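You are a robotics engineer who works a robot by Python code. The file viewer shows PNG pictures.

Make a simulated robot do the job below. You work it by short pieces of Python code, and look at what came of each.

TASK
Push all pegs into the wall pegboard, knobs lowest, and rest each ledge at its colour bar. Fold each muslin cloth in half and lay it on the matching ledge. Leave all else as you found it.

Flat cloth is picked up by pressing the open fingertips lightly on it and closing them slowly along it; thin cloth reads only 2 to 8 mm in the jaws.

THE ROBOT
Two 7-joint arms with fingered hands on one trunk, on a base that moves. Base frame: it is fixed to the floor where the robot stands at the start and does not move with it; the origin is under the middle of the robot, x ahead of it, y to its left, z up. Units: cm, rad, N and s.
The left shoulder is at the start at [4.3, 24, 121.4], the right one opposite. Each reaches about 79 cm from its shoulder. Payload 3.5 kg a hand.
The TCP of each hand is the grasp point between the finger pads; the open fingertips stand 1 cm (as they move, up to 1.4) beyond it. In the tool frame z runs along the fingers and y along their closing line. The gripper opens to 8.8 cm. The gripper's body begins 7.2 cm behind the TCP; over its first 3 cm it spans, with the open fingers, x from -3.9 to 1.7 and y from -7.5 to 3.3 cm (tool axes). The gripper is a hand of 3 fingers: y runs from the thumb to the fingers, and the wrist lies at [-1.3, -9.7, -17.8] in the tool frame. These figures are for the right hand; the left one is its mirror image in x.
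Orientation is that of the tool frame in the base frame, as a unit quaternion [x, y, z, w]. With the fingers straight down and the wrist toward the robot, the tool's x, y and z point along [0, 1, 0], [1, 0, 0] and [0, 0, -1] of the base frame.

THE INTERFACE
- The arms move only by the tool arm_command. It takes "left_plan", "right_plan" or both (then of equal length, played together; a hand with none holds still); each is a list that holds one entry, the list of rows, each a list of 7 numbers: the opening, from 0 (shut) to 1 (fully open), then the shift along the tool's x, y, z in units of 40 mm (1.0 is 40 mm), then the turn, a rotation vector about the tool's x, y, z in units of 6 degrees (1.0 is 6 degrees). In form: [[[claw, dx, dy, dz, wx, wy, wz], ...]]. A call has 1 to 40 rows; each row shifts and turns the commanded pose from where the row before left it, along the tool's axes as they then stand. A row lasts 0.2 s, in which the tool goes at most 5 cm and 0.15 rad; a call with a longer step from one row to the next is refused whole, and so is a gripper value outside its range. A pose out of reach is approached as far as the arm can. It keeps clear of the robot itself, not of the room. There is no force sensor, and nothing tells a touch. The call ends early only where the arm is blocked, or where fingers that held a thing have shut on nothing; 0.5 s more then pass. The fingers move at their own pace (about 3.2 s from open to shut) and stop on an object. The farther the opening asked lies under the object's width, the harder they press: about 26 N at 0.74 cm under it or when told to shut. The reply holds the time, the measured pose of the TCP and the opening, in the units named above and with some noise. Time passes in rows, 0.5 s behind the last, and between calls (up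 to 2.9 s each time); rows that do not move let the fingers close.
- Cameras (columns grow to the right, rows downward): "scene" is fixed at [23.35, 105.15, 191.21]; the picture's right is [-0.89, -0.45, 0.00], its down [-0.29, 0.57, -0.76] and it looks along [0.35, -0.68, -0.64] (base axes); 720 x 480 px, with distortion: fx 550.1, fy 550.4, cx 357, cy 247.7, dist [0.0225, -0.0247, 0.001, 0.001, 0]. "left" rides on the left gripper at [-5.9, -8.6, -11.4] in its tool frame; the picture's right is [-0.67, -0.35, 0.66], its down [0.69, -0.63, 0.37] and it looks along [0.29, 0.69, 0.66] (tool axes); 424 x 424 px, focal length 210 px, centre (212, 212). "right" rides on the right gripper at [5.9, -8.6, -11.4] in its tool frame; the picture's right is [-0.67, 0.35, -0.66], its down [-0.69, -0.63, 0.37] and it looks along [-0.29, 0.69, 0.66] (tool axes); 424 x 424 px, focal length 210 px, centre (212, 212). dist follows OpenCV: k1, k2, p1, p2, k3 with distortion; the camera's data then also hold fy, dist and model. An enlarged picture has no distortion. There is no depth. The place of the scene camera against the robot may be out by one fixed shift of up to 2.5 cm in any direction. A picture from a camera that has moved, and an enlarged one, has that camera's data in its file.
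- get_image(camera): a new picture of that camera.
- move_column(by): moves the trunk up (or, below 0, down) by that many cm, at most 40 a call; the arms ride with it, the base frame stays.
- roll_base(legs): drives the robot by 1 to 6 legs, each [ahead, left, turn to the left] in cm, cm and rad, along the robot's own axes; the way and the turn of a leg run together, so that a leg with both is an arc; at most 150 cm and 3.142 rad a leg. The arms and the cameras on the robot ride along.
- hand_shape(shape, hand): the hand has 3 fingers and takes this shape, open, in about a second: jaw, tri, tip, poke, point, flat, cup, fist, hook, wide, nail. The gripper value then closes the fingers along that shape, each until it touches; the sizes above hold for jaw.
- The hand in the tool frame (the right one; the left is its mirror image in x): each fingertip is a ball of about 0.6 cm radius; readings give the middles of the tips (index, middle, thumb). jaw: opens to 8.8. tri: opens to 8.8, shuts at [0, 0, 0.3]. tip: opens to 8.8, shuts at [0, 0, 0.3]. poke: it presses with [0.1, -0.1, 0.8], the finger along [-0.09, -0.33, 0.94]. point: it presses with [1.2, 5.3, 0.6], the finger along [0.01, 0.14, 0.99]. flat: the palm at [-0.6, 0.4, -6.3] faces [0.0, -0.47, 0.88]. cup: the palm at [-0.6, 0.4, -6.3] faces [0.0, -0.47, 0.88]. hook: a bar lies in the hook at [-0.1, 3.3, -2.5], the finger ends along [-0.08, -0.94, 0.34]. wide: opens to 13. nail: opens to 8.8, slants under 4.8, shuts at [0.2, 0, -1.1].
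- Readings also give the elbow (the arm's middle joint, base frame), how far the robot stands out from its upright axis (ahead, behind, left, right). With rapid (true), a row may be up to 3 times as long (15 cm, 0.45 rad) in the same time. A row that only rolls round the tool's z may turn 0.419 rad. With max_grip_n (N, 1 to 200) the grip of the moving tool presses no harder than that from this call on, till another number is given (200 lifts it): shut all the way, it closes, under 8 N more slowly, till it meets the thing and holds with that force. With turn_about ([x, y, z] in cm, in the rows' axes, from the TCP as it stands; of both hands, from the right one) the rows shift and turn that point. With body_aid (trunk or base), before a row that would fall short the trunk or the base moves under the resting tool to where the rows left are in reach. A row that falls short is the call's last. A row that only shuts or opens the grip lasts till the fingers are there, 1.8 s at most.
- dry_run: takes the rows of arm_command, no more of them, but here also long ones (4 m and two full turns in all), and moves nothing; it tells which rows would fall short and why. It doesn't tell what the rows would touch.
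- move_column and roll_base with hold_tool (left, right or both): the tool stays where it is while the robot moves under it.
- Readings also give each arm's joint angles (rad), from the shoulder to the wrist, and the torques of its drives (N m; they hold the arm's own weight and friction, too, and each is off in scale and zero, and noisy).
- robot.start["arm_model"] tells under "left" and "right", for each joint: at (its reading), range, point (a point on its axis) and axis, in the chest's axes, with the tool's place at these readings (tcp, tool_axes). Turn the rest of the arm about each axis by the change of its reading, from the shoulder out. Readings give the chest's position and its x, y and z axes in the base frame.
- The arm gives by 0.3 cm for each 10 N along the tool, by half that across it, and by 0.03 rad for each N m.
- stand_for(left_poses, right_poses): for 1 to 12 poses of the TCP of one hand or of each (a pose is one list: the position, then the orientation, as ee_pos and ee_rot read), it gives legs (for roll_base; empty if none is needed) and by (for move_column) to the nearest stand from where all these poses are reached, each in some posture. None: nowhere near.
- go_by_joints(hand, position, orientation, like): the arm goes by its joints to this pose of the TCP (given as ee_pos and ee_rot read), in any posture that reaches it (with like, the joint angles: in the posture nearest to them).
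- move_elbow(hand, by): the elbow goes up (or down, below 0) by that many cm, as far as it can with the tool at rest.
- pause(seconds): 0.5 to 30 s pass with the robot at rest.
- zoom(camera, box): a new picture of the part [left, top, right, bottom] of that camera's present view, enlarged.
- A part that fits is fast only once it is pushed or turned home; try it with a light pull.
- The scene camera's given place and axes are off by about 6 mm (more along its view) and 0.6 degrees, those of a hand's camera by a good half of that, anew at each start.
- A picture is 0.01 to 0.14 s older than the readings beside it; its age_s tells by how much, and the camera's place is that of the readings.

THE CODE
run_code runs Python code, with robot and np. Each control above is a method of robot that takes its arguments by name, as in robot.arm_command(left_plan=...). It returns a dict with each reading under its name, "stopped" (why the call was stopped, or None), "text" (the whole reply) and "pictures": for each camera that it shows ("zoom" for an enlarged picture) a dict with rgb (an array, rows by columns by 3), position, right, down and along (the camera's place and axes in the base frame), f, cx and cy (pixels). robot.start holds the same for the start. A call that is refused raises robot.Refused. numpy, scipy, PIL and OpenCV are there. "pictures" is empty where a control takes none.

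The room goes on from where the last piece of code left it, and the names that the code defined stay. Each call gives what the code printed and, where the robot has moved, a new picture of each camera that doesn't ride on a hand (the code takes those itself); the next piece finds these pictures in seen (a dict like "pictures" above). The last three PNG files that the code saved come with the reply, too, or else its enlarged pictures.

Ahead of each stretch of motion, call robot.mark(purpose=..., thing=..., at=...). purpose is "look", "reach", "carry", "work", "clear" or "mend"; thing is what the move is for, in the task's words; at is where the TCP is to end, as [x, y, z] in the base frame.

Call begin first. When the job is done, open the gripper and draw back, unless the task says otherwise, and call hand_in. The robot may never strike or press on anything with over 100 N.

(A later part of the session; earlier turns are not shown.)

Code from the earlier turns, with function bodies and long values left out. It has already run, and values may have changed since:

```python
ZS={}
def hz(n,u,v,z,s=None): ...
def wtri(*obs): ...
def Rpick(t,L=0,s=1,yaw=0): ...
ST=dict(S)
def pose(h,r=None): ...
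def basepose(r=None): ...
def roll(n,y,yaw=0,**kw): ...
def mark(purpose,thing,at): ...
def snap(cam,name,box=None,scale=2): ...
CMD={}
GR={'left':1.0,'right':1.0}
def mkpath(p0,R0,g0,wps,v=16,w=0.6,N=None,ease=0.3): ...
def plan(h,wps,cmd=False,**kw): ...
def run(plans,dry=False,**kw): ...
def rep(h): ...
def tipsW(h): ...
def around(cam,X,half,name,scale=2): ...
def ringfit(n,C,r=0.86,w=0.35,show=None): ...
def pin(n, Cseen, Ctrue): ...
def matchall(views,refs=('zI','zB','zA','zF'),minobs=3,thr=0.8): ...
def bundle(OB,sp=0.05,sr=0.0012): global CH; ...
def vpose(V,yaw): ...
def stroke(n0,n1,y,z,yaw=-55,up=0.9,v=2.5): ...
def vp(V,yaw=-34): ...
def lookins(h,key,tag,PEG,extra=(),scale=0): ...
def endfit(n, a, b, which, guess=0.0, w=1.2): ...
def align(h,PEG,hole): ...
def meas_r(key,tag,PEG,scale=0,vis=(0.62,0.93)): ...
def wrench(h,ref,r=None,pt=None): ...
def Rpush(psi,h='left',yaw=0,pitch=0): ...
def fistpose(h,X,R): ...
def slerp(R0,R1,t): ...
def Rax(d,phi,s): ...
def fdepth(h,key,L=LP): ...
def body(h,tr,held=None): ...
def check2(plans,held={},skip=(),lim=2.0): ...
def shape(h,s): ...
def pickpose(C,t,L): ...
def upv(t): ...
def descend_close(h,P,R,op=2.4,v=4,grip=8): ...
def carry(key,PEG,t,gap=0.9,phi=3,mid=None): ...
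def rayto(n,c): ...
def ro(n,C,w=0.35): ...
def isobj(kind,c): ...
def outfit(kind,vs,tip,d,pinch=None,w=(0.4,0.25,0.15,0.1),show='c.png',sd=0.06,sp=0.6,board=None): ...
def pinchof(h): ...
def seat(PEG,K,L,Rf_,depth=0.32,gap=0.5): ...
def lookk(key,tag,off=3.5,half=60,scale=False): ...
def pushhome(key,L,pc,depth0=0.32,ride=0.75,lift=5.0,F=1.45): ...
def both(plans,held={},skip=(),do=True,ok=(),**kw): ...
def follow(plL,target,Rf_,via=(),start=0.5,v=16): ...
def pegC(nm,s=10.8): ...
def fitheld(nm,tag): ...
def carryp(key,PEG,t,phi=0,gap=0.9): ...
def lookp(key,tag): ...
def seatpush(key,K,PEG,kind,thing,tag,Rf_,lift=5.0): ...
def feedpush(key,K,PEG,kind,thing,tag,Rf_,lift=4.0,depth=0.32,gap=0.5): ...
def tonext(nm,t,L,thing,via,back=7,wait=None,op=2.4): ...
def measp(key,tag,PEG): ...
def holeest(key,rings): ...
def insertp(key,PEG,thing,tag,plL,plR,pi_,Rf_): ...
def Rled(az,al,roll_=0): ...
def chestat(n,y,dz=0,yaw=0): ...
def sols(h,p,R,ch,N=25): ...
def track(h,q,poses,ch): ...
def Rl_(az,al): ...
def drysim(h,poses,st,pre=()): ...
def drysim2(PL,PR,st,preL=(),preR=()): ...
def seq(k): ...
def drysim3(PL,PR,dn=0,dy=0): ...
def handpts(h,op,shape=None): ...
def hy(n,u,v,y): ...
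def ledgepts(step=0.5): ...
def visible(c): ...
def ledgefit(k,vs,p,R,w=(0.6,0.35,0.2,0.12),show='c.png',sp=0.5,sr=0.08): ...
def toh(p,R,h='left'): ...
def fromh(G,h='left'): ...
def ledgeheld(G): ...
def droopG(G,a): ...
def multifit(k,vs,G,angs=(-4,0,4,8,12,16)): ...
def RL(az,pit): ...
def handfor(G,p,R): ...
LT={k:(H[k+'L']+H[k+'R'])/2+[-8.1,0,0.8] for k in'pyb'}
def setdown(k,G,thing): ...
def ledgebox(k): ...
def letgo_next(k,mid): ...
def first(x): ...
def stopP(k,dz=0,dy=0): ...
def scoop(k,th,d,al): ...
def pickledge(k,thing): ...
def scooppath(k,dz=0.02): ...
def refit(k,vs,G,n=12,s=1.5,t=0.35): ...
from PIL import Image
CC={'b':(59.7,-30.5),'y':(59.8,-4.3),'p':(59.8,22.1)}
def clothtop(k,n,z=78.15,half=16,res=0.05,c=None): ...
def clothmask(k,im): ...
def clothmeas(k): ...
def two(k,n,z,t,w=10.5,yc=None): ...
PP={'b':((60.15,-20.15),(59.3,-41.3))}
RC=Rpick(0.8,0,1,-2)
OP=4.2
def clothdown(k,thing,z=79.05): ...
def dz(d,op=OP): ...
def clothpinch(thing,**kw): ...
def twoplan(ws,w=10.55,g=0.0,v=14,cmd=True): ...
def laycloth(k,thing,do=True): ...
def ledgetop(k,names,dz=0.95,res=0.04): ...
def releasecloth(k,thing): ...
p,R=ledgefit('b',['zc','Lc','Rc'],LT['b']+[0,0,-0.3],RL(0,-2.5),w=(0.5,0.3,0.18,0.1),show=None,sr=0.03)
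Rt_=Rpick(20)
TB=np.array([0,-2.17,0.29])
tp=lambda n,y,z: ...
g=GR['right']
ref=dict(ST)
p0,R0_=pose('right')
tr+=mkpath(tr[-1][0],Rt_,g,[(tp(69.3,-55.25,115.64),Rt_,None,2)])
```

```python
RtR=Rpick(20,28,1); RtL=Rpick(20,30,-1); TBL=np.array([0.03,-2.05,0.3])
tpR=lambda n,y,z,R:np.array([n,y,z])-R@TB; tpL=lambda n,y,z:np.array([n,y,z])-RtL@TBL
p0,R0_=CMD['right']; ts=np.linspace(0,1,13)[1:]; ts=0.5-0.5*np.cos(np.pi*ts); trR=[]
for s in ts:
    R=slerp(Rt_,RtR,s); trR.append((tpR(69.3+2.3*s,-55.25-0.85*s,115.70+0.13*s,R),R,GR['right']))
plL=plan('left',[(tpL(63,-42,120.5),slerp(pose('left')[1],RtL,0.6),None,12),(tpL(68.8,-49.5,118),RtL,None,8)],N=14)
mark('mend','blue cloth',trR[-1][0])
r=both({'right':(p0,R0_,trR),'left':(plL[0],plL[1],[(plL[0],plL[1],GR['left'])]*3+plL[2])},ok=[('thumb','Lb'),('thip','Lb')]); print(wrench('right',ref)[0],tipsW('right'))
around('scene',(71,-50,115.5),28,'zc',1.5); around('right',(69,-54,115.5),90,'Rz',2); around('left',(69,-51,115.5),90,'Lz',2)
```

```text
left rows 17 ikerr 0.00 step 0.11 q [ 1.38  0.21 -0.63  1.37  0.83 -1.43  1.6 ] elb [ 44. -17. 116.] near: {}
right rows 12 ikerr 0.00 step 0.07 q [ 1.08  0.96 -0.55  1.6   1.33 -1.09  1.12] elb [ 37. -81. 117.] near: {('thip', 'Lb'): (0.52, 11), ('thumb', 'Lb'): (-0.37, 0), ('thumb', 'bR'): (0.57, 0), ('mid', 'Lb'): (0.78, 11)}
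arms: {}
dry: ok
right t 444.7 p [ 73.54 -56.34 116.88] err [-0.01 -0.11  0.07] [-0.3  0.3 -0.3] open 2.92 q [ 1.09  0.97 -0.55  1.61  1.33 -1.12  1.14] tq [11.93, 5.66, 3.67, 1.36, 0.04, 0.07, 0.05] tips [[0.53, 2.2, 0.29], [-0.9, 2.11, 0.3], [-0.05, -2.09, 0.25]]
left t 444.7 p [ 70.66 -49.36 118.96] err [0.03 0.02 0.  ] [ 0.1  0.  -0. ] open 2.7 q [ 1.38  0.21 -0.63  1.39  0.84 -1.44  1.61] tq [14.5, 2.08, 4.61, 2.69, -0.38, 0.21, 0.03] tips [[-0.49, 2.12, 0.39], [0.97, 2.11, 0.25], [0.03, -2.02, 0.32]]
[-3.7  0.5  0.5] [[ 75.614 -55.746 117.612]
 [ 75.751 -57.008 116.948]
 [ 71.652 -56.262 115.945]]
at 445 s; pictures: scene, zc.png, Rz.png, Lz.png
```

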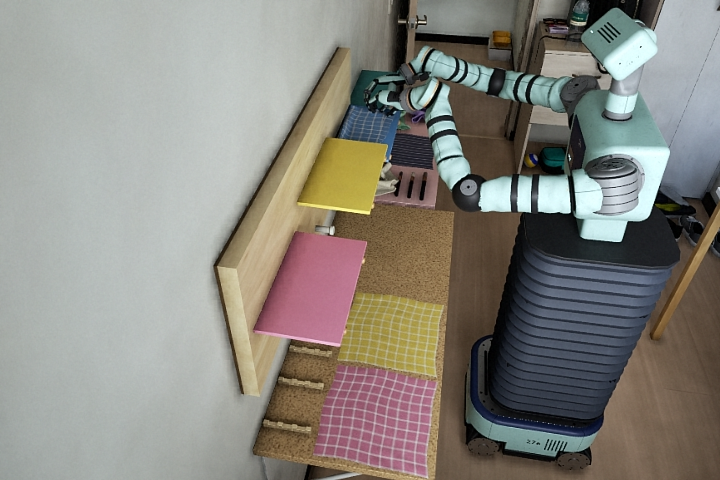

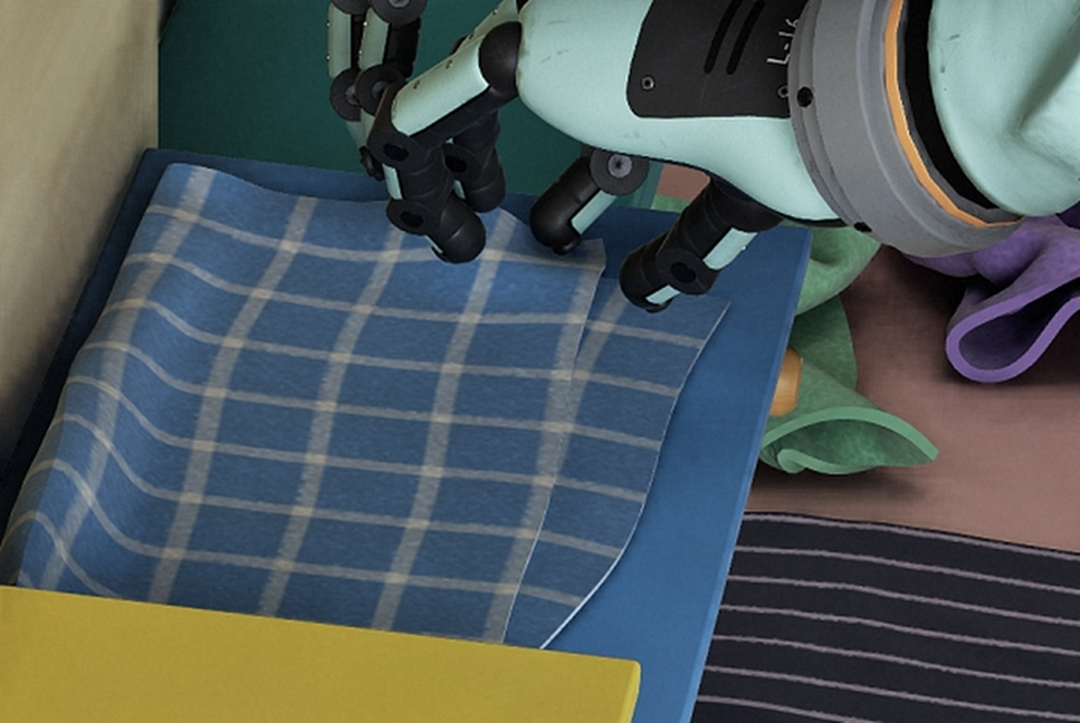

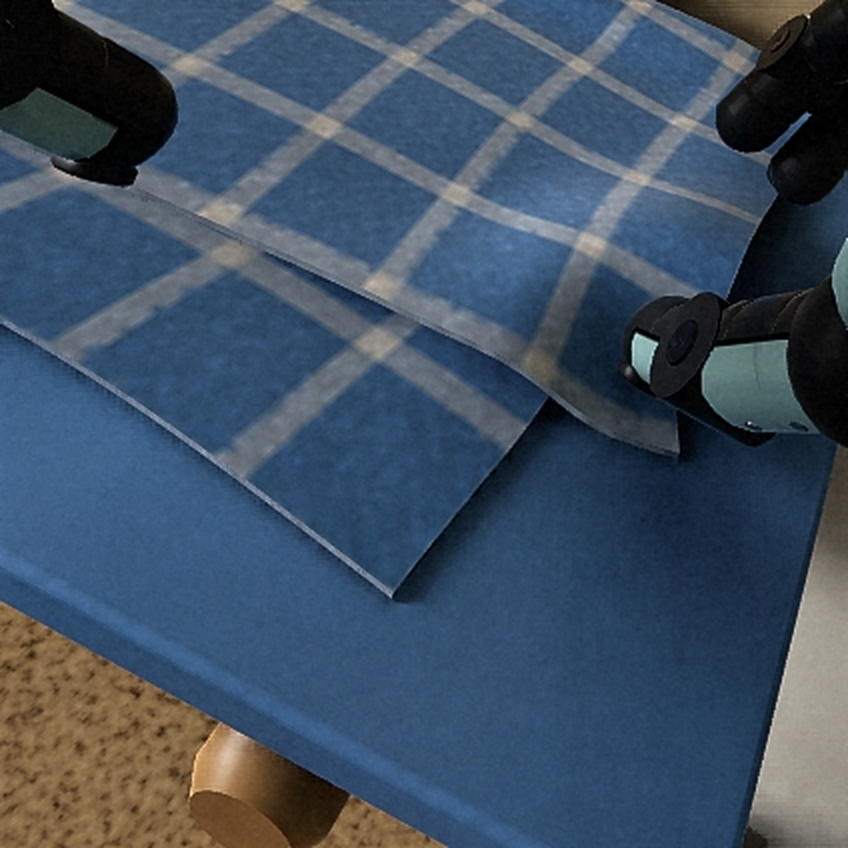

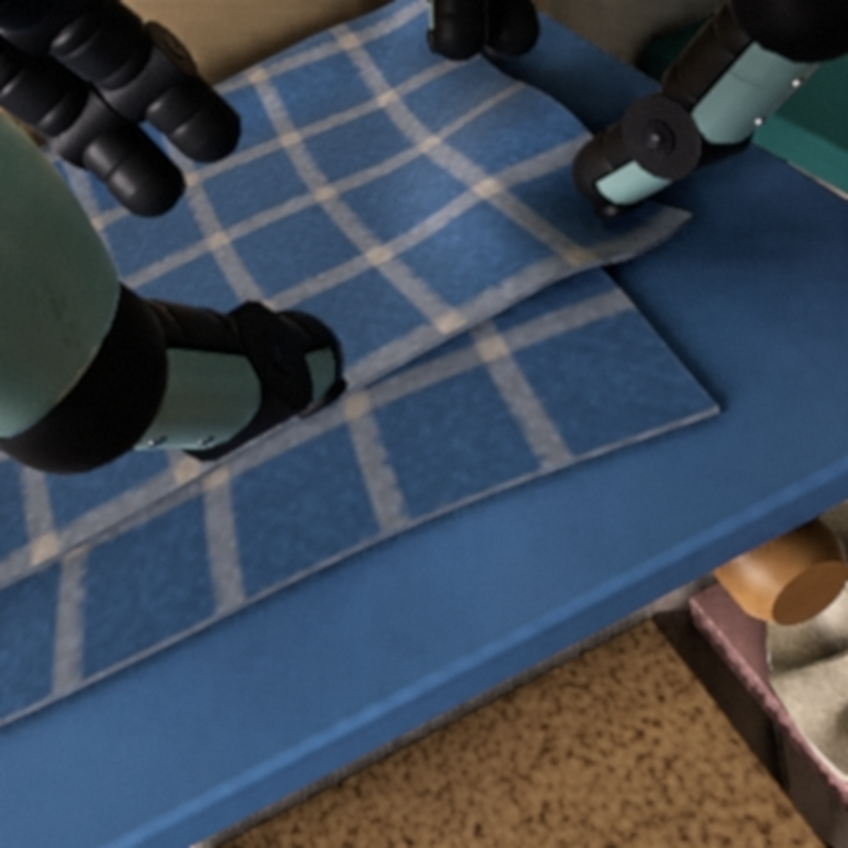

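```python
Bc=hz('Rz',395,595,115.2); B1=hz('Rz',228,478,115.2); B2=hz('Rz',60,362,115.22); Tc=hz('Rz',680,455,115.45); print(Bc,B1,B2,Tc)
X=0.5*(B1+B2)+[0.45,0,0]; refL=dict(ST)
mark('mend','blue cloth',tpL(X[0],X[1],115.8))
plL=plan('left',[(tpL(X[0],X[1],116.6),RtL,None,4),(tpL(X[0],X[1],115.74),RtL,None,2)])
r=both({'left':plL},ok=[('thumb','Lb'),('thip','Lb')]); FL=wrench('left',refL)[0]; print(FL,tipsW('left')[2])
d=(Bc-Tc)[:2]*[0.95,0.8]; print(d)
if r and pose('left')[0][2]-CMD['left'][0][2]>0.04:
    p0,R0_=CMD['right']; plR=plan('right',[(p0+[d[0],d[1],-0.13],R0_,None,2)],cmd=True); mark('mend','blue cloth',plR[2][-1][0])
    r=both({'right':plR},ok=[('thumb','Lb'),('thip','Lb')])
around('scene',(71,-50,115.5),28,'zc',1.5); around('right',(69,-54,115.5),90,'Rz',2)
```

```text
[ 67.277 -54.763 115.2  ] [ 67.542 -52.49  115.2  ] [ 67.798 -50.068 115.22 ] [ 70.418 -56.99  115.45 ]
left rows 7 ikerr 0.00 step 0.02 q [ 1.37  0.19 -0.7   1.37  0.79 -1.39  1.66] elb [ 44. -18. 115.] near: {('thumb', 'Lb'): (-0.35, 6), ('thip', 'Lb'): (0.38, 6), ('mid', 'Lb'): (0.64, 6)}
arms: {}
dry: ok
left t 446.4 p [ 69.96 -51.2  116.74] err [ 0.01 -0.04  0.04] [ 0.  -0.1  0.1] open 2.7 q [ 1.38  0.21 -0.73  1.38  0.8  -1.4   1.68] tq [14.46, 1.91, 4.56, 2.25, -0.23, 0.1, -0.02] tips [[-0.49, 2.12, 0.39], [0.97, 2.11, 0.25], [0.03, -2.02, 0.32]]
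[-0.7  0.5 -0.8] [ 68.166 -51.331 115.772]
[-2.984  1.781]
right rows 11 ikerr 0.00 step 0.02 q [ 1.05  0.99 -0.55  1.76  1.28 -1.15  1.28] elb [ 37. -82. 116.] near: {('thip', 'Lb'): (0.39, 10), ('thumb', 'Lb'): (-0.37, 10), ('mid', 'Lb'): (0.65, 10), ('thumb', 'bR'): (0.44, 10)}
arms: {('cam', 'cam'): (0.1, 10), ('idx', 'idx'): (1.1, 10), ('idx', 'idip'): (2.0, 10)}
dry: ok
right t 448.8 p [ 70.6  -54.55 116.75] err [ 0.03 -0.09  0.07] [-0.2  0.2 -0.3] open 3.07 q [ 1.05  1.   -0.55  1.76  1.28 -1.17  1.29] tq [11.36, 5.78, 4.26, 1.33, 0.03, 0.16, 0.03] tips [[0.53, 2.2, 0.29], [-0.9, 2.11, 0.3], [0.06, -2.25, 0.13]]
at 449 s; pictures: scene, zc.png, Rz.png
```

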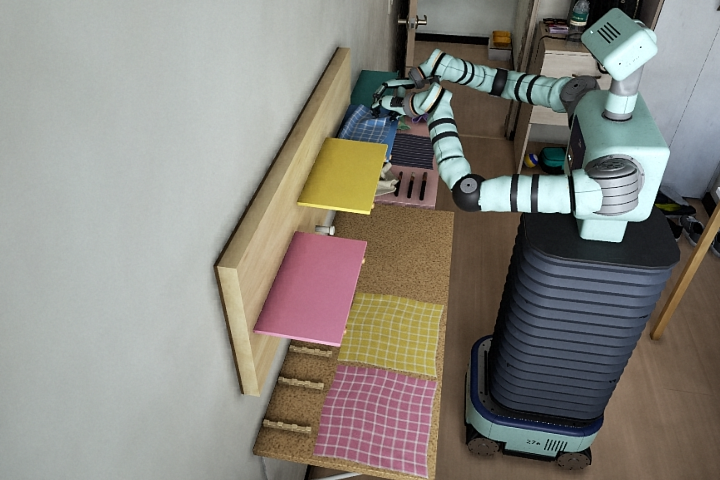

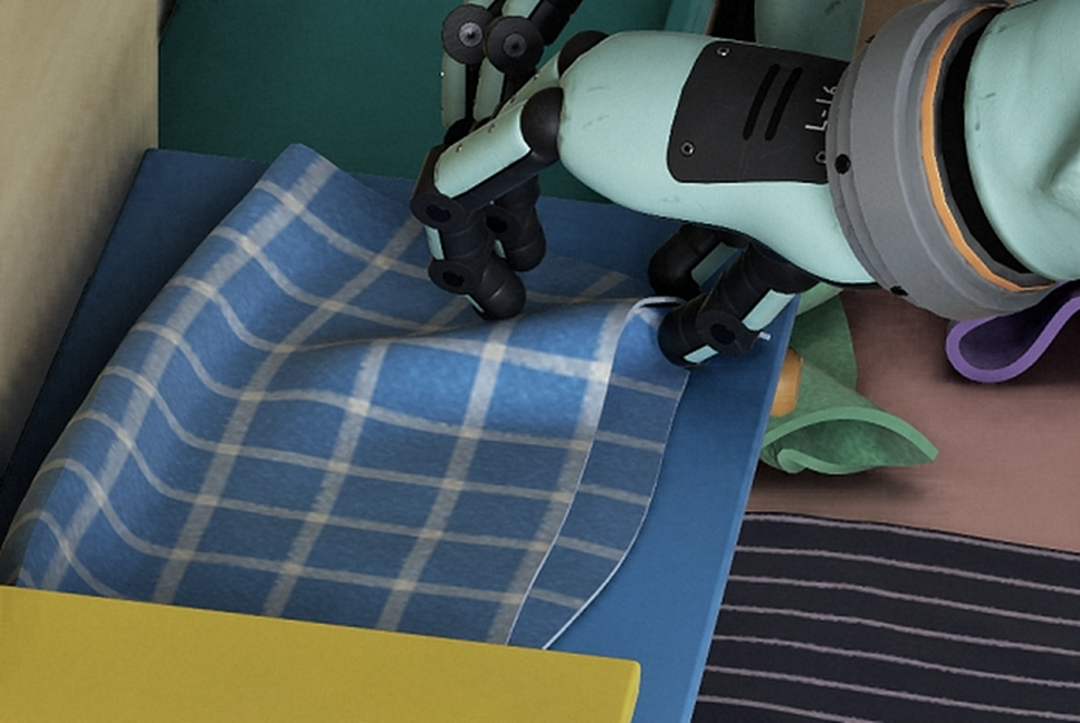

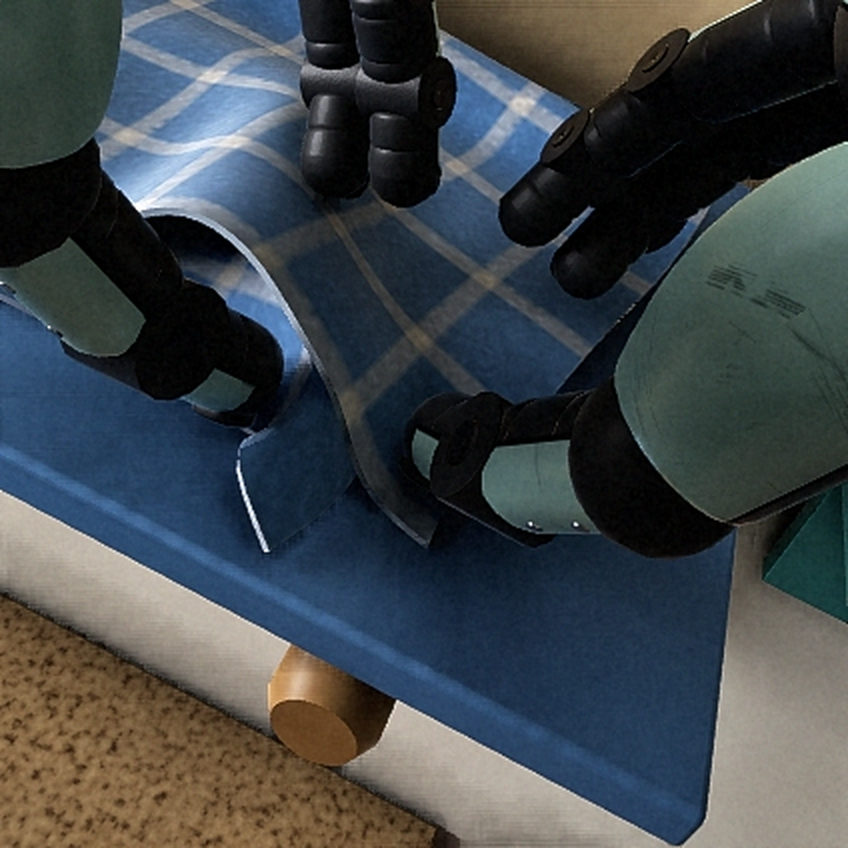

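```python
p0,R0_=CMD['right']; plR=plan('right',[(p0+[0.1,-1.75,-0.02],R0_,None,2)],cmd=True); mark('mend','blue cloth',plR[2][-1][0])
r=both({'right':plR},ok=[('thumb','Lb'),('thip','Lb'),('cam','cam')])
around('scene',(71,-50,115.5),28,'zc',1.5); around('right',(69,-54,115.5),90,'Rz',2); around('left',(69,-51,115.5),120,'Lz',2)
```

```text
right rows 6 ikerr 0.00 step 0.02 q [ 1.03  1.02 -0.53  1.74  1.31 -1.12  1.22] elb [ 36. -82. 116.] near: {('thip', 'Lb'): (0.37, 5), ('thumb', 'Lb'): (-0.39, 5), ('thumb', 'bR'): (0.43, 0), ('mid', 'Lb'): (0.63, 5)}
arms: {('cam', 'cam'): (0.3, 0), ('idx', 'idx'): (1.3, 0)}
dry: ok
right t 450.6 p [ 70.6  -56.3  116.79] err [-0.07 -0.1   0.13] [-0.2  0.2 -0.3] open 2.81 q [ 1.03  1.03 -0.52  1.76  1.32 -1.14  1.24] tq [10.61, 6.25, 4.1, 1.03, -0.13, -0.09, -0.06] tips [[0.53, 2.2, 0.29], [-0.9, 2.11, 0.3], [0.04, -2.11, 0.3]]
at 451 s; pictures: scene, zc.png, Rz.png, Lz.png
```

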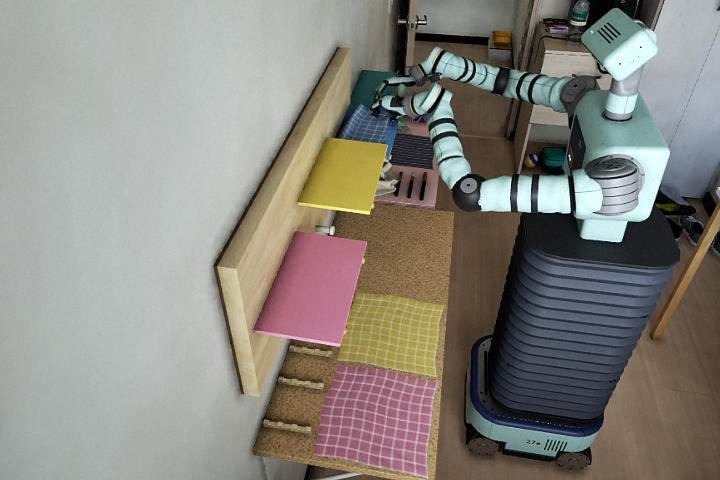

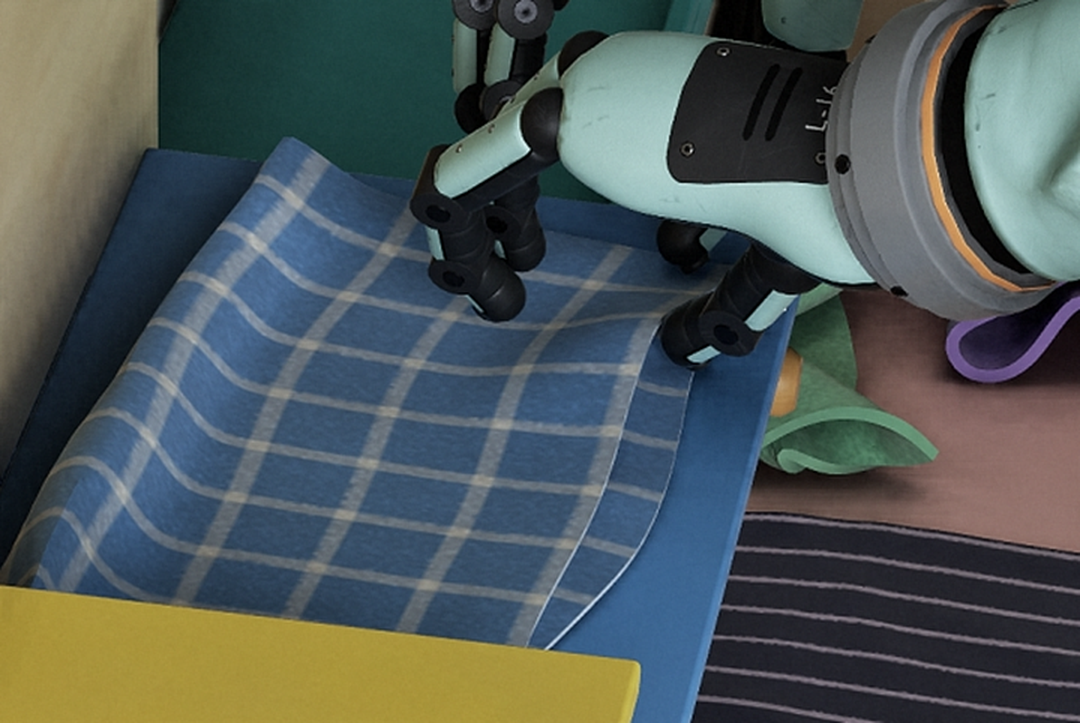

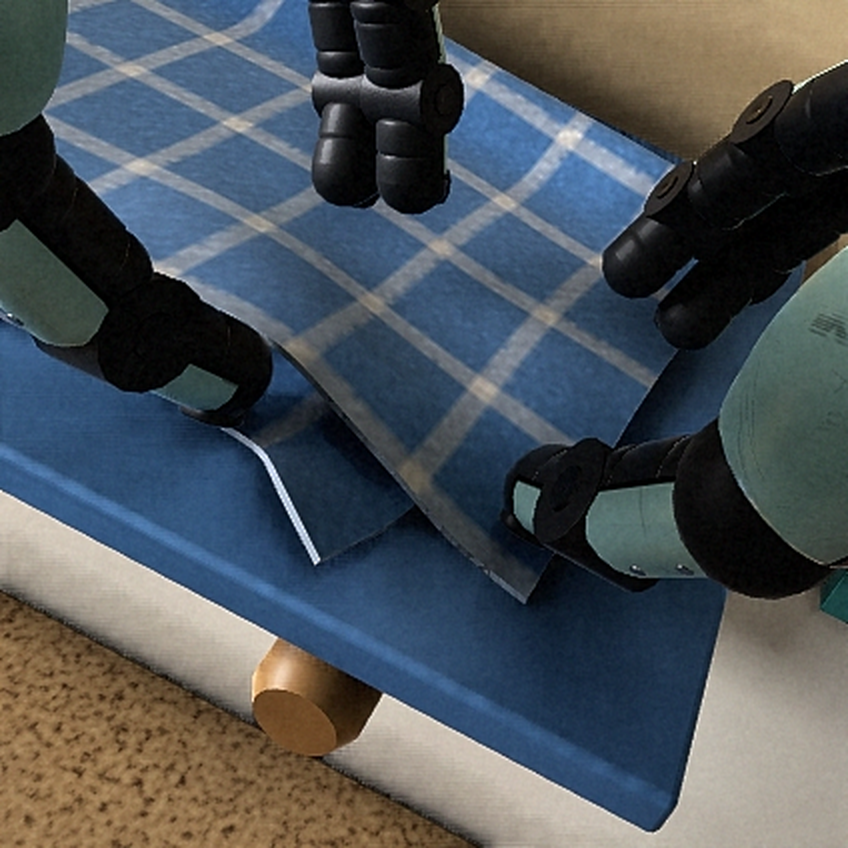

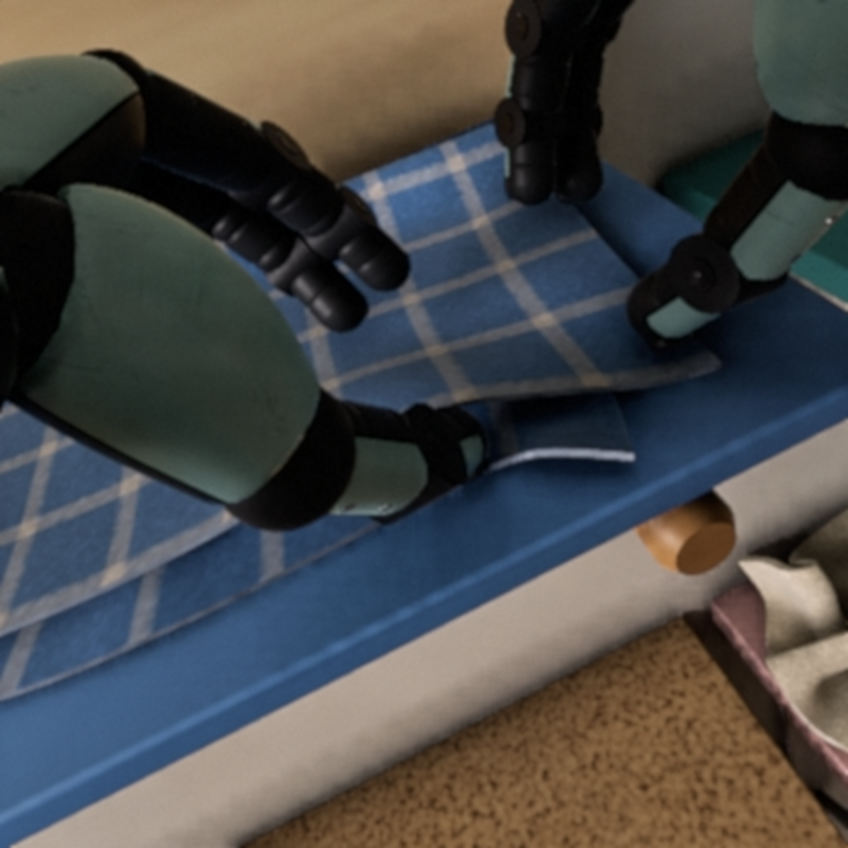

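```python
pL,RL_=CMD['left']; pR,RR_=CMD['right']
plL=plan('left',[(pL+[0,0,2],RL_,None,4),(pL+[-4,4,4.5],RL_,None,12),((60.5,-37,120),Rpick(30),None,14)],cmd=True)
tr=mkpath(pR,RR_,GR['right'],[(pR+[0,0,2],RR_,None,4),(pR+[-4,0,4.3],RR_,None,10),((60.5,-56,120),Rpick(30),None,10)]); plR=(pR,RR_,[(pR,RR_,GR['right'])]*3+tr)
mark('clear','blue cloth',(60.5,-37,120))
r=both({'left':plL,'right':plR},ok=[('thumb','Lb'),('thip','Lb')])
around('scene',LT['b']+[0,0,1],45,'zc',1.5); around('right',(70,-52,115.5),70,'Rz',2); snap('left','Lc',None,0); snap('right','Rc',None,0); ledgetop('b',['Lc','Rc','zc'],dz=0.55)
```

```text
left rows 13 ikerr 0.00 step 0.18 q [ 1.38  0.47 -0.8   2.01  1.21 -2.41  2.11] elb [ 45. -10. 118.] near: {('thip', 'Lb'): (0.59, 0), ('thumb', 'Lb'): (-0.14, 0), ('mid', 'Lb'): (0.85, 0)}
right rows 15 ikerr 0.00 step 0.19 q [ 1.21  1.16 -0.71  2.28  1.21 -1.84  1.82] elb [ 35. -84. 122.] near: {('thip', 'Lb'): (0.37, 2), ('thumb', 'Lb'): (-0.39, 2), ('thumb', 'bR'): (0.99, 0), ('mid', 'Lb'): (0.63, 2)}
arms: {('cam', 'cam'): (1.9, 0)}
dry: ok
left t 454.1 p [ 60.5  -37.02 120.05] err [ 0.   -0.02  0.05] [-0.2 -0.  -0.1] open 3.0 q [ 1.34  0.42 -0.74  2.01  1.18 -2.46  2.08] tq [12.35, 1.83, 5.15, 0.79, -0.49, -0.21, 0.01] tips [[-0.49, 2.12, 0.39], [0.97, 2.11, 0.25], [-0.05, -2.23, 0.27]]
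right t 454.1 p [ 60.52 -56.04 120.1 ] err [ 0.02 -0.04  0.1 ] [ 0.1 -0.  -0.2] open 3.07 q [ 1.22  1.17 -0.71  2.29  1.23 -1.84  1.83] tq [9.8, 4.32, 4.48, -0.92, -0.55, 0.0, 0.08] tips [[0.53, 2.2, 0.29], [-0.9, 2.11, 0.3], [-0.1, -2.19, 0.15]]
at 454 s; pictures: scene, zc.png, Rz.png, c.png
```

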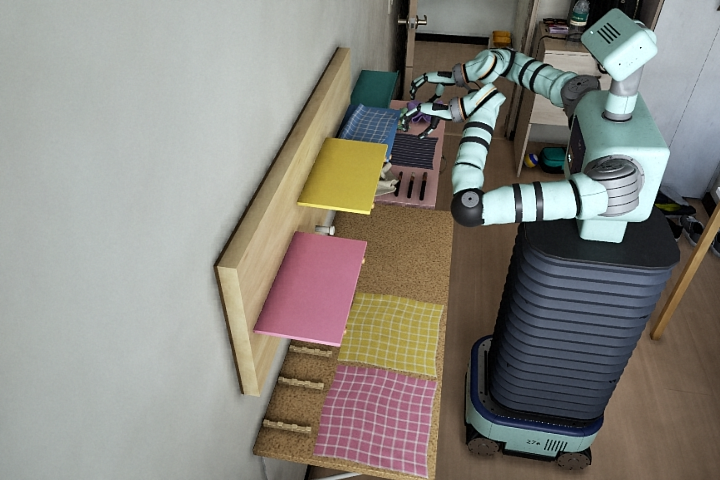

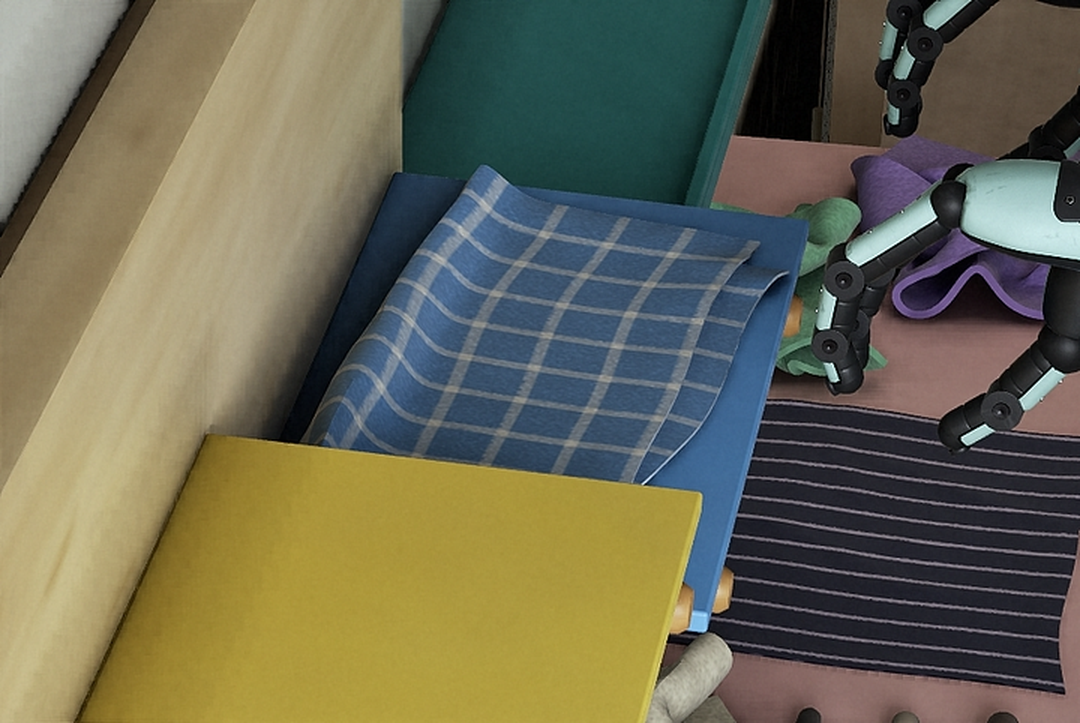

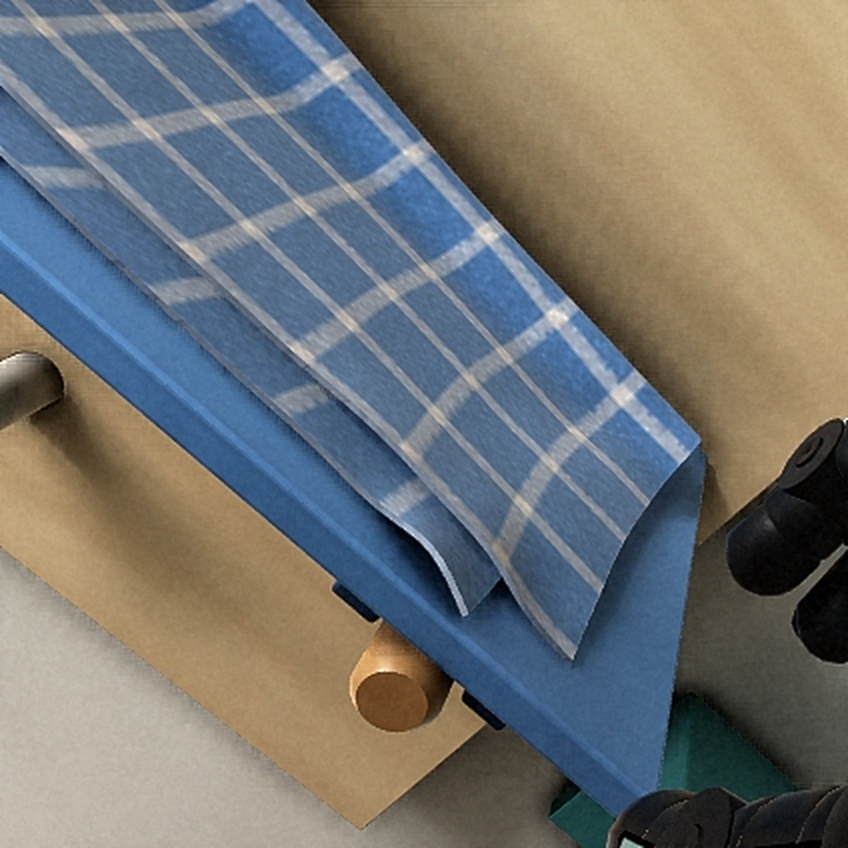

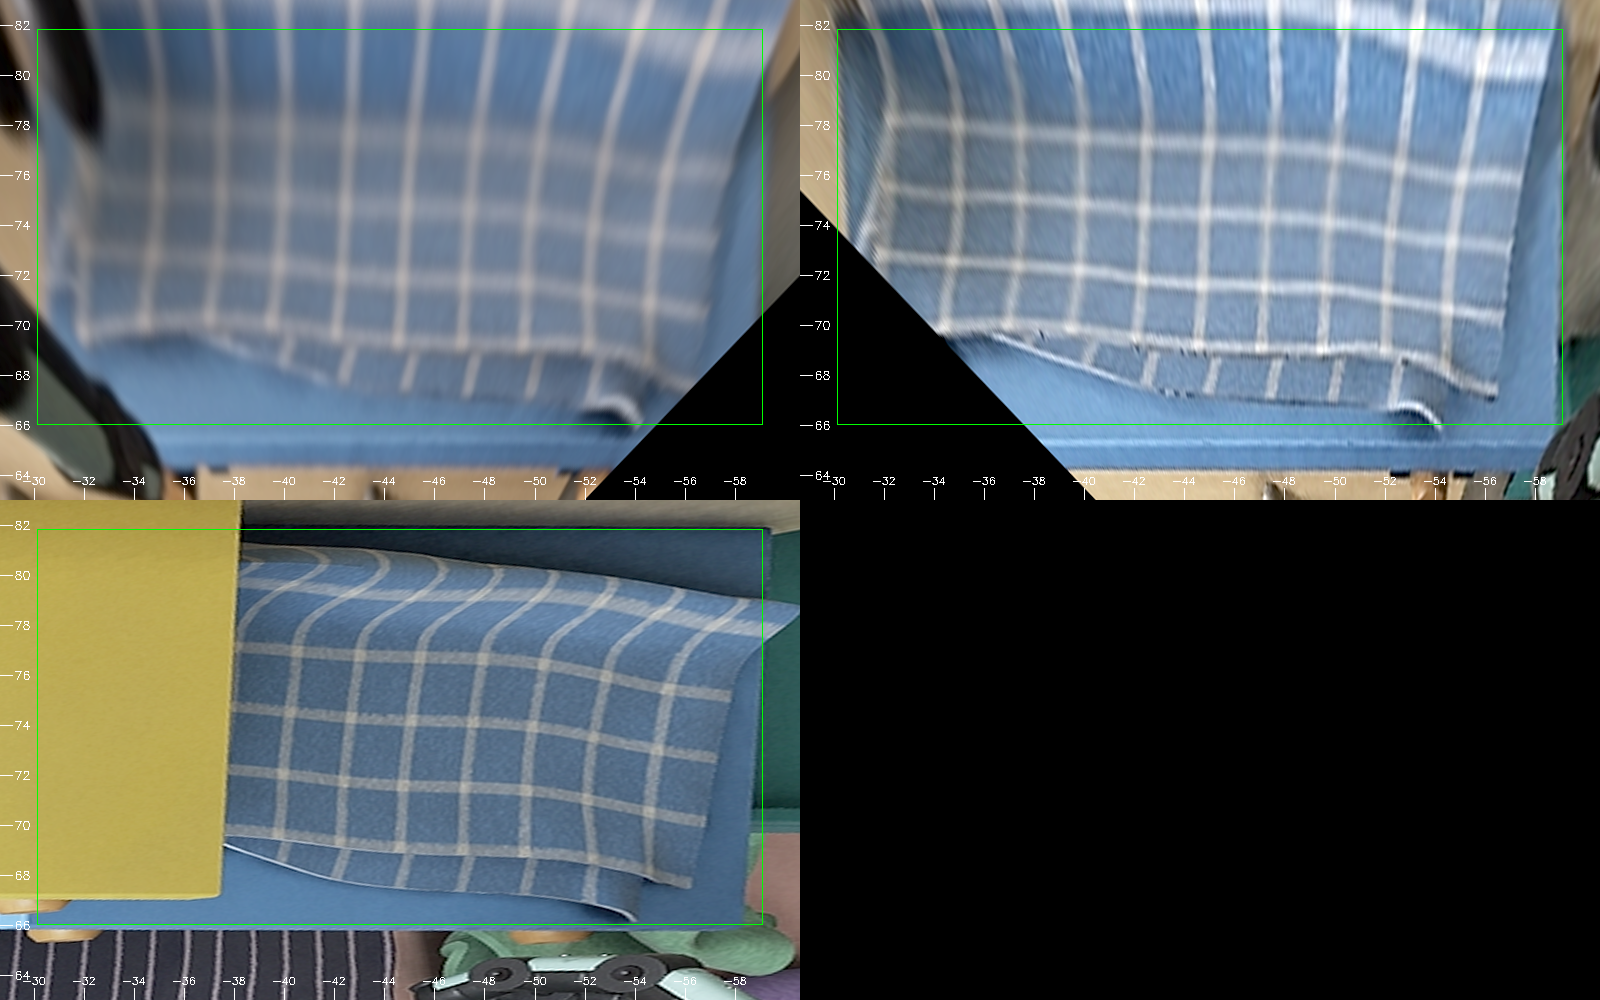

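```python
def tonextcloth(k,by,thing):
    dy=by-basepose()[1]; yc=CC[k][1]-dy; y0=(CMD['left'][0][1]+CMD['right'][0][1])/2
    pls=twoplan([(58.5,y0+0.4*(yc-y0),108,20,OP,18),(59.8,yc,88,3,OP,18)]); mark('reach',thing,(59.8,CC[k][1]+10.5,88))
    r=both(pls)
    if r and not r['stopped']: roll(9.8,basepose()[1]+dy*0.97); print(pose('left')[0],pose('right')[0])
ZC0={k:ZS['zc'+k] for k in'yp'}
tonextcloth('y',-9,'yellow cloth')
im,f=clothmeas('y'); im0,_=clothtop('y',ZC0['y']); Image.fromarray(np.hstack([im,im0])).resize((2048,1024),Image.BICUBIC).save('c.png')
```

```text
left rows 12 ikerr 0.00 step 0.11 q [ 0.79  0.79 -0.97  1.88  0.84 -1.53  1.63] elb [ 34.   3. 106.] near: {}
right rows 12 ikerr 0.00 step 0.10 q [ 0.99  0.58 -1.16  1.76  0.87 -1.66  1.87] elb [ 39. -72. 107.] near: {}
arms: {}
dry: ok
left t 457.5 p [ 59.79 -22.38  87.94] err [-0.01 -0.08 -0.06] [-0.2 -0.3  0.1] open 4.07 q [ 0.77  0.78 -0.94  1.9   0.82 -1.55  1.63] tq [10.98, 3.59, 5.21, 2.78, -0.36, -0.05, 0.01] tips [[-0.5, 2.59, 0.27], [0.99, 2.68, 0.29], [0.02, -2.79, 0.39]]
right t 457.5 p [ 59.84 -43.46  87.98] err [ 0.04 -0.05 -0.02] [-0.3 -0.1 -0. ] open 4.11 q [ 0.99  0.59 -1.17  1.78  0.88 -1.66  1.88] tq [11.5, 3.15, 4.94, 2.19, -0.38, -0.06, 0.08] tips [[0.5, 2.7, 0.36], [-0.92, 2.72, 0.28], [-0.03, -2.93, 0.25]]
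roll None [  9.468 -10.026   0.003] t 459.3
[59.71  5.54 87.87] [ 59.78  -15.495  88.01 ]
at 459 s; pictures: scene
```

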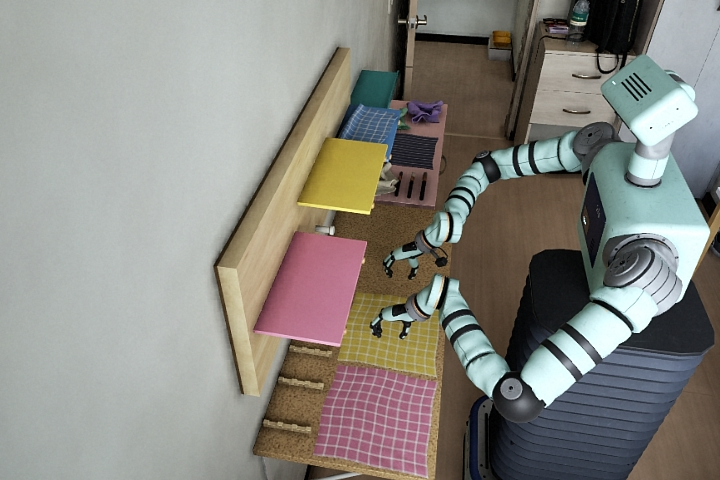

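View /workdir/runs/start0/c.png

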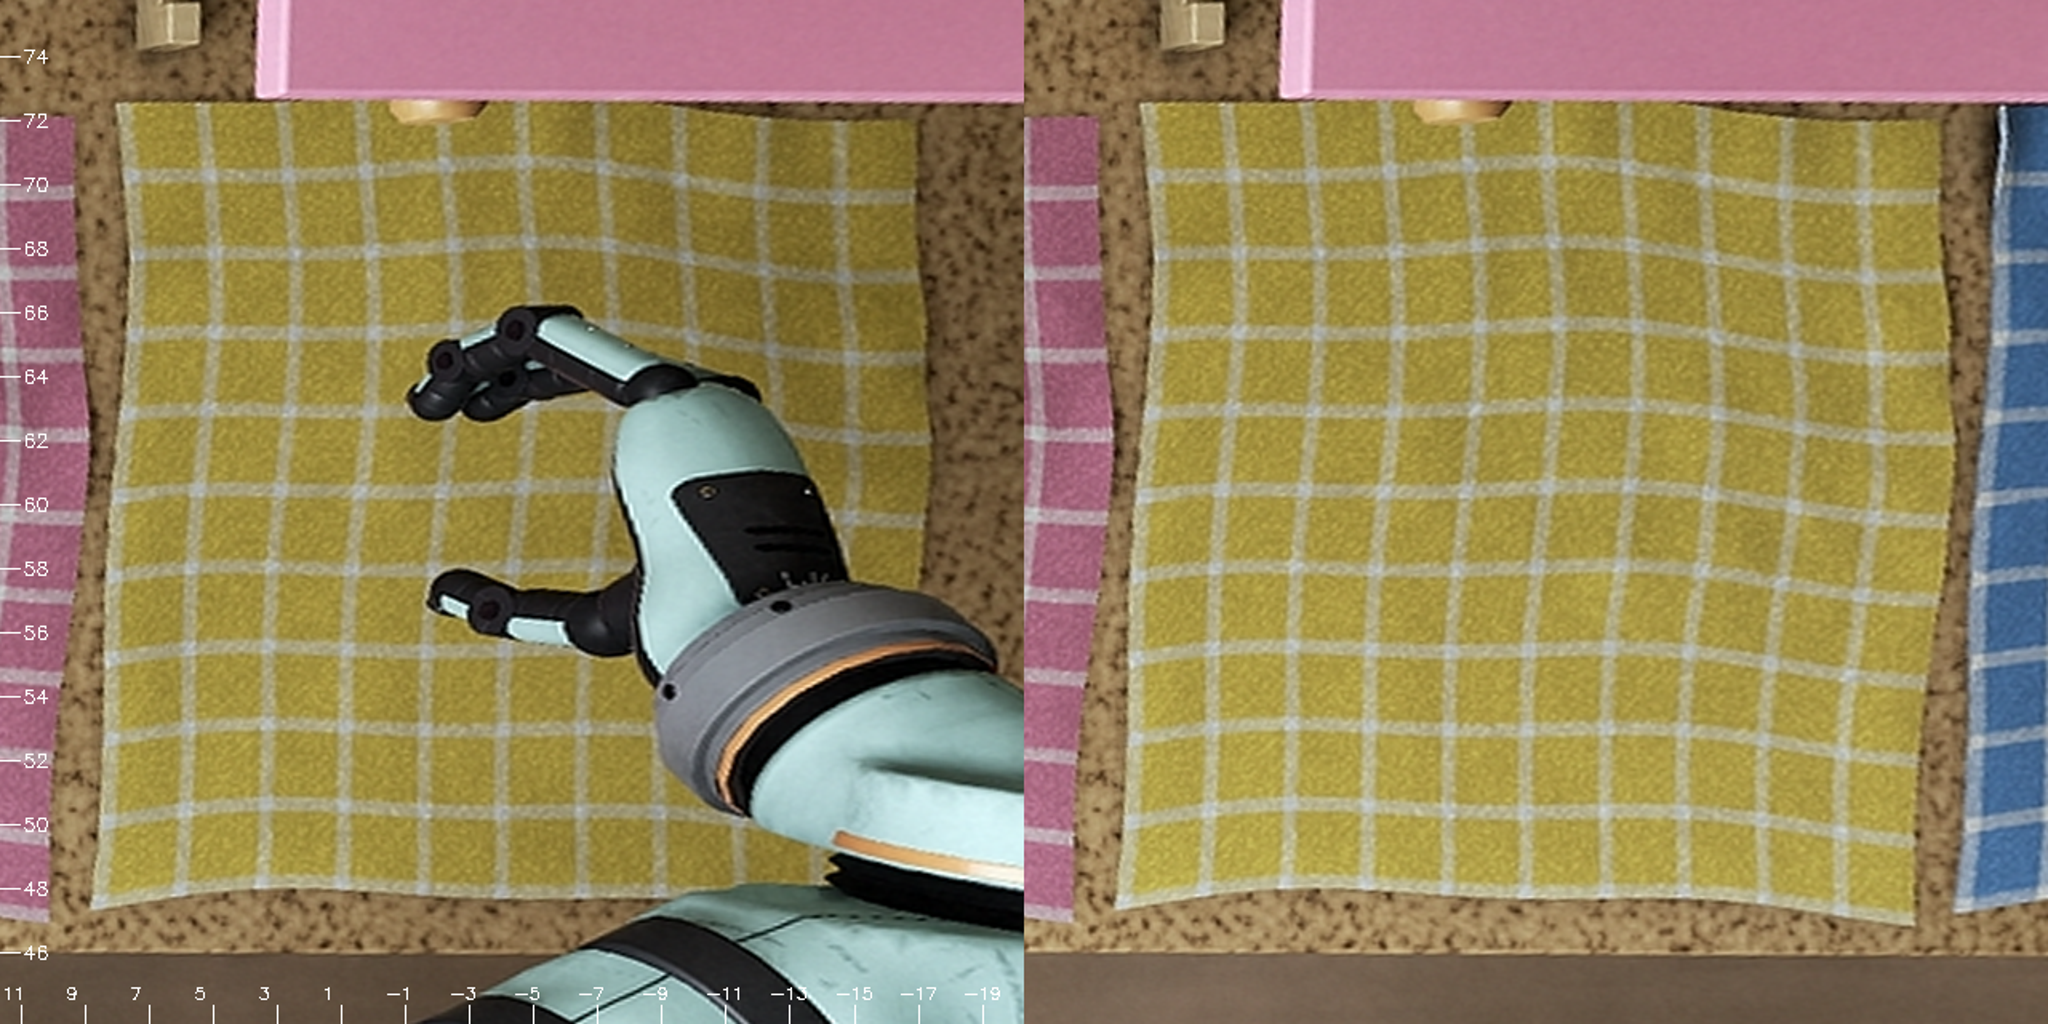

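```python
PP['y']=((60.6,6.0),(60.05,-15.15))
def clothgrab(k,thing,zs=(78.72,78.77)):
    pls={}
    for h,P,z in zip(('left','right'),PP[k],zs):
        p0,R0_=pose(h); pls[h]=(p0,R0_,mkpath(p0,R0_,GR[h],[((*P,82.5),RC,OP,9),((*P,79.8),RC,OP,5)],N=9))
    mark('reach',thing,(*PP[k][0],79))
    if not both(pls): return
    ref=dict(ST); e={h:(pose(h)[0]-CMD[h][0])*[1,1,0] for h in pls}
    run({h:(*CMD[h],[(np.array([*P,zz])-e[h],RC,OP/8.8) for zz in(79.4,79.05,z)]) for h,P,z in zip(('left','right'),PP[k],zs)}); print('F',[wrench(h,ref)[0] for h in pls])
    ops=[3.85,3.85,3.5,3.5,3.15,3.15,2.8,2.45,2.1,1.75,1.4,0,0]; up=[0]*8+[0,0.03,0.06,0.1,0.14]
    mark('work',thing,CMD['left'][0])
    run({h:(*CMD[h],[(CMD[h][0]+[0,0,u],RC,o/8.8) for o,u in zip(ops,up)]) for h in pls},max_grip_n=10); print('F',[wrench(h,ref)[0] for h in pls])
    around('left',(*PP[k][0],79),80,'Lc',2); around('right',(*PP[k][1],79),80,'Rc',2)
    im,f=clothmeas(k); Image.fromarray(im).resize((1280,1280),Image.BICUBIC).save('top.png'); return ref
ref=clothgrab('y','yellow cloth')
```

```text
left rows 9 ikerr 0.00 step 0.06 q [ 0.73  0.7  -1.03  1.64  0.68 -1.27  1.49] elb [ 33.  30. 103.] near: {('thumb', 'table'): (0.99, 8)}
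right rows 9 ikerr 0.00 step 0.04 q [ 0.92  0.49 -1.25  1.53  0.72 -1.44  1.84] elb [ 38. -41. 105.] near: {('thumb', 'table'): (0.99, 8)}
arms: {}
dry: ok
left t 461.5 p [60.55  5.76 79.87] err [-0.05 -0.24  0.07] [ 0.  -0.2  0.2] open 4.07 q [ 0.72  0.7  -1.01  1.66  0.67 -1.28  1.49] tq [10.4, 4.01, 4.88, 2.91, -0.38, 0.09, -0.03] tips [[-0.5, 2.59, 0.27], [0.99, 2.68, 0.29], [0.02, -2.79, 0.39]]
right t 461.5 p [ 60.04 -15.35  79.79] err [-0.01 -0.2  -0.01] [ 0.1 -0.   0.3] open 4.11 q [ 0.93  0.49 -1.25  1.54  0.72 -1.46  1.85] tq [12.19, 1.84, 4.23, 2.28, -0.32, 0.03, 0.06] tips [[0.5, 2.7, 0.36], [-0.92, 2.72, 0.28], [-0.03, -2.93, 0.25]]
left t 462.3 p [60.61  6.03 79.02] err [-0.04 -0.21  0.3 ] [ 0.  -0.2  0.2] open 4.07 q [ 0.71  0.7  -1.02  1.63  0.65 -1.25  1.47] tq [8.36, 3.01, 2.89, 1.82, 0.14, -0.03, -0.1] tips [[-0.5, 2.59, 0.27], [0.99, 2.68, 0.29], [0.01, -2.68, 0.19]]
right t 462.3 p [ 60.01 -15.15  79.05] err [-0.04 -0.19  0.28] [ 0.1 -0.   0.3] open 4.11 q [ 0.92  0.48 -1.26  1.51  0.7  -1.43  1.84] tq [10.14, 1.99, 3.07, 1.65, 0.16, 0.03, 0.0] tips [[0.5, 2.7, 0.36], [-0.92, 2.72, 0.28], [0.03, -2.67, 0.24]]
F [array([-0.8, -0.2, -5.3]), array([-1. , -0.4, -3.6])]
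left t 466.9 p [60.64  5.98 78.95] err [-0.01 -0.26  0.09] [ 0.  -0.2  0.2] open 0.96 q [ 0.71  0.7  -1.02  1.63  0.65 -1.25  1.48] tq [9.93, 3.99, 4.24, 2.93, -0.22, -0.04, -0.02] tips [[-0.44, 0.73, 0.26], [0.88, 0.87, 0.15], [-0.07, -0.47, -0.02]]
right t 466.9 p [ 60.03 -15.13  78.95] err [-0.03 -0.18  0.04] [ 0.1 -0.1  0.3] open 1.44 q [ 0.92  0.48 -1.26  1.51  0.7  -1.44  1.84] tq [10.87, 2.32, 3.82, 2.7, -0.02, -0.05, 0.06] tips [[0.58, 1.06, 0.1], [-1.03, 1.19, 0.22], [0.1, -0.3, -0.04]]
F [array([-1.4,  0.5, -0.1]), array([-2.3, -0.9,  0.3])]
at 467 s; pictures: scene, Lc.png, Rc.png, top.png
```

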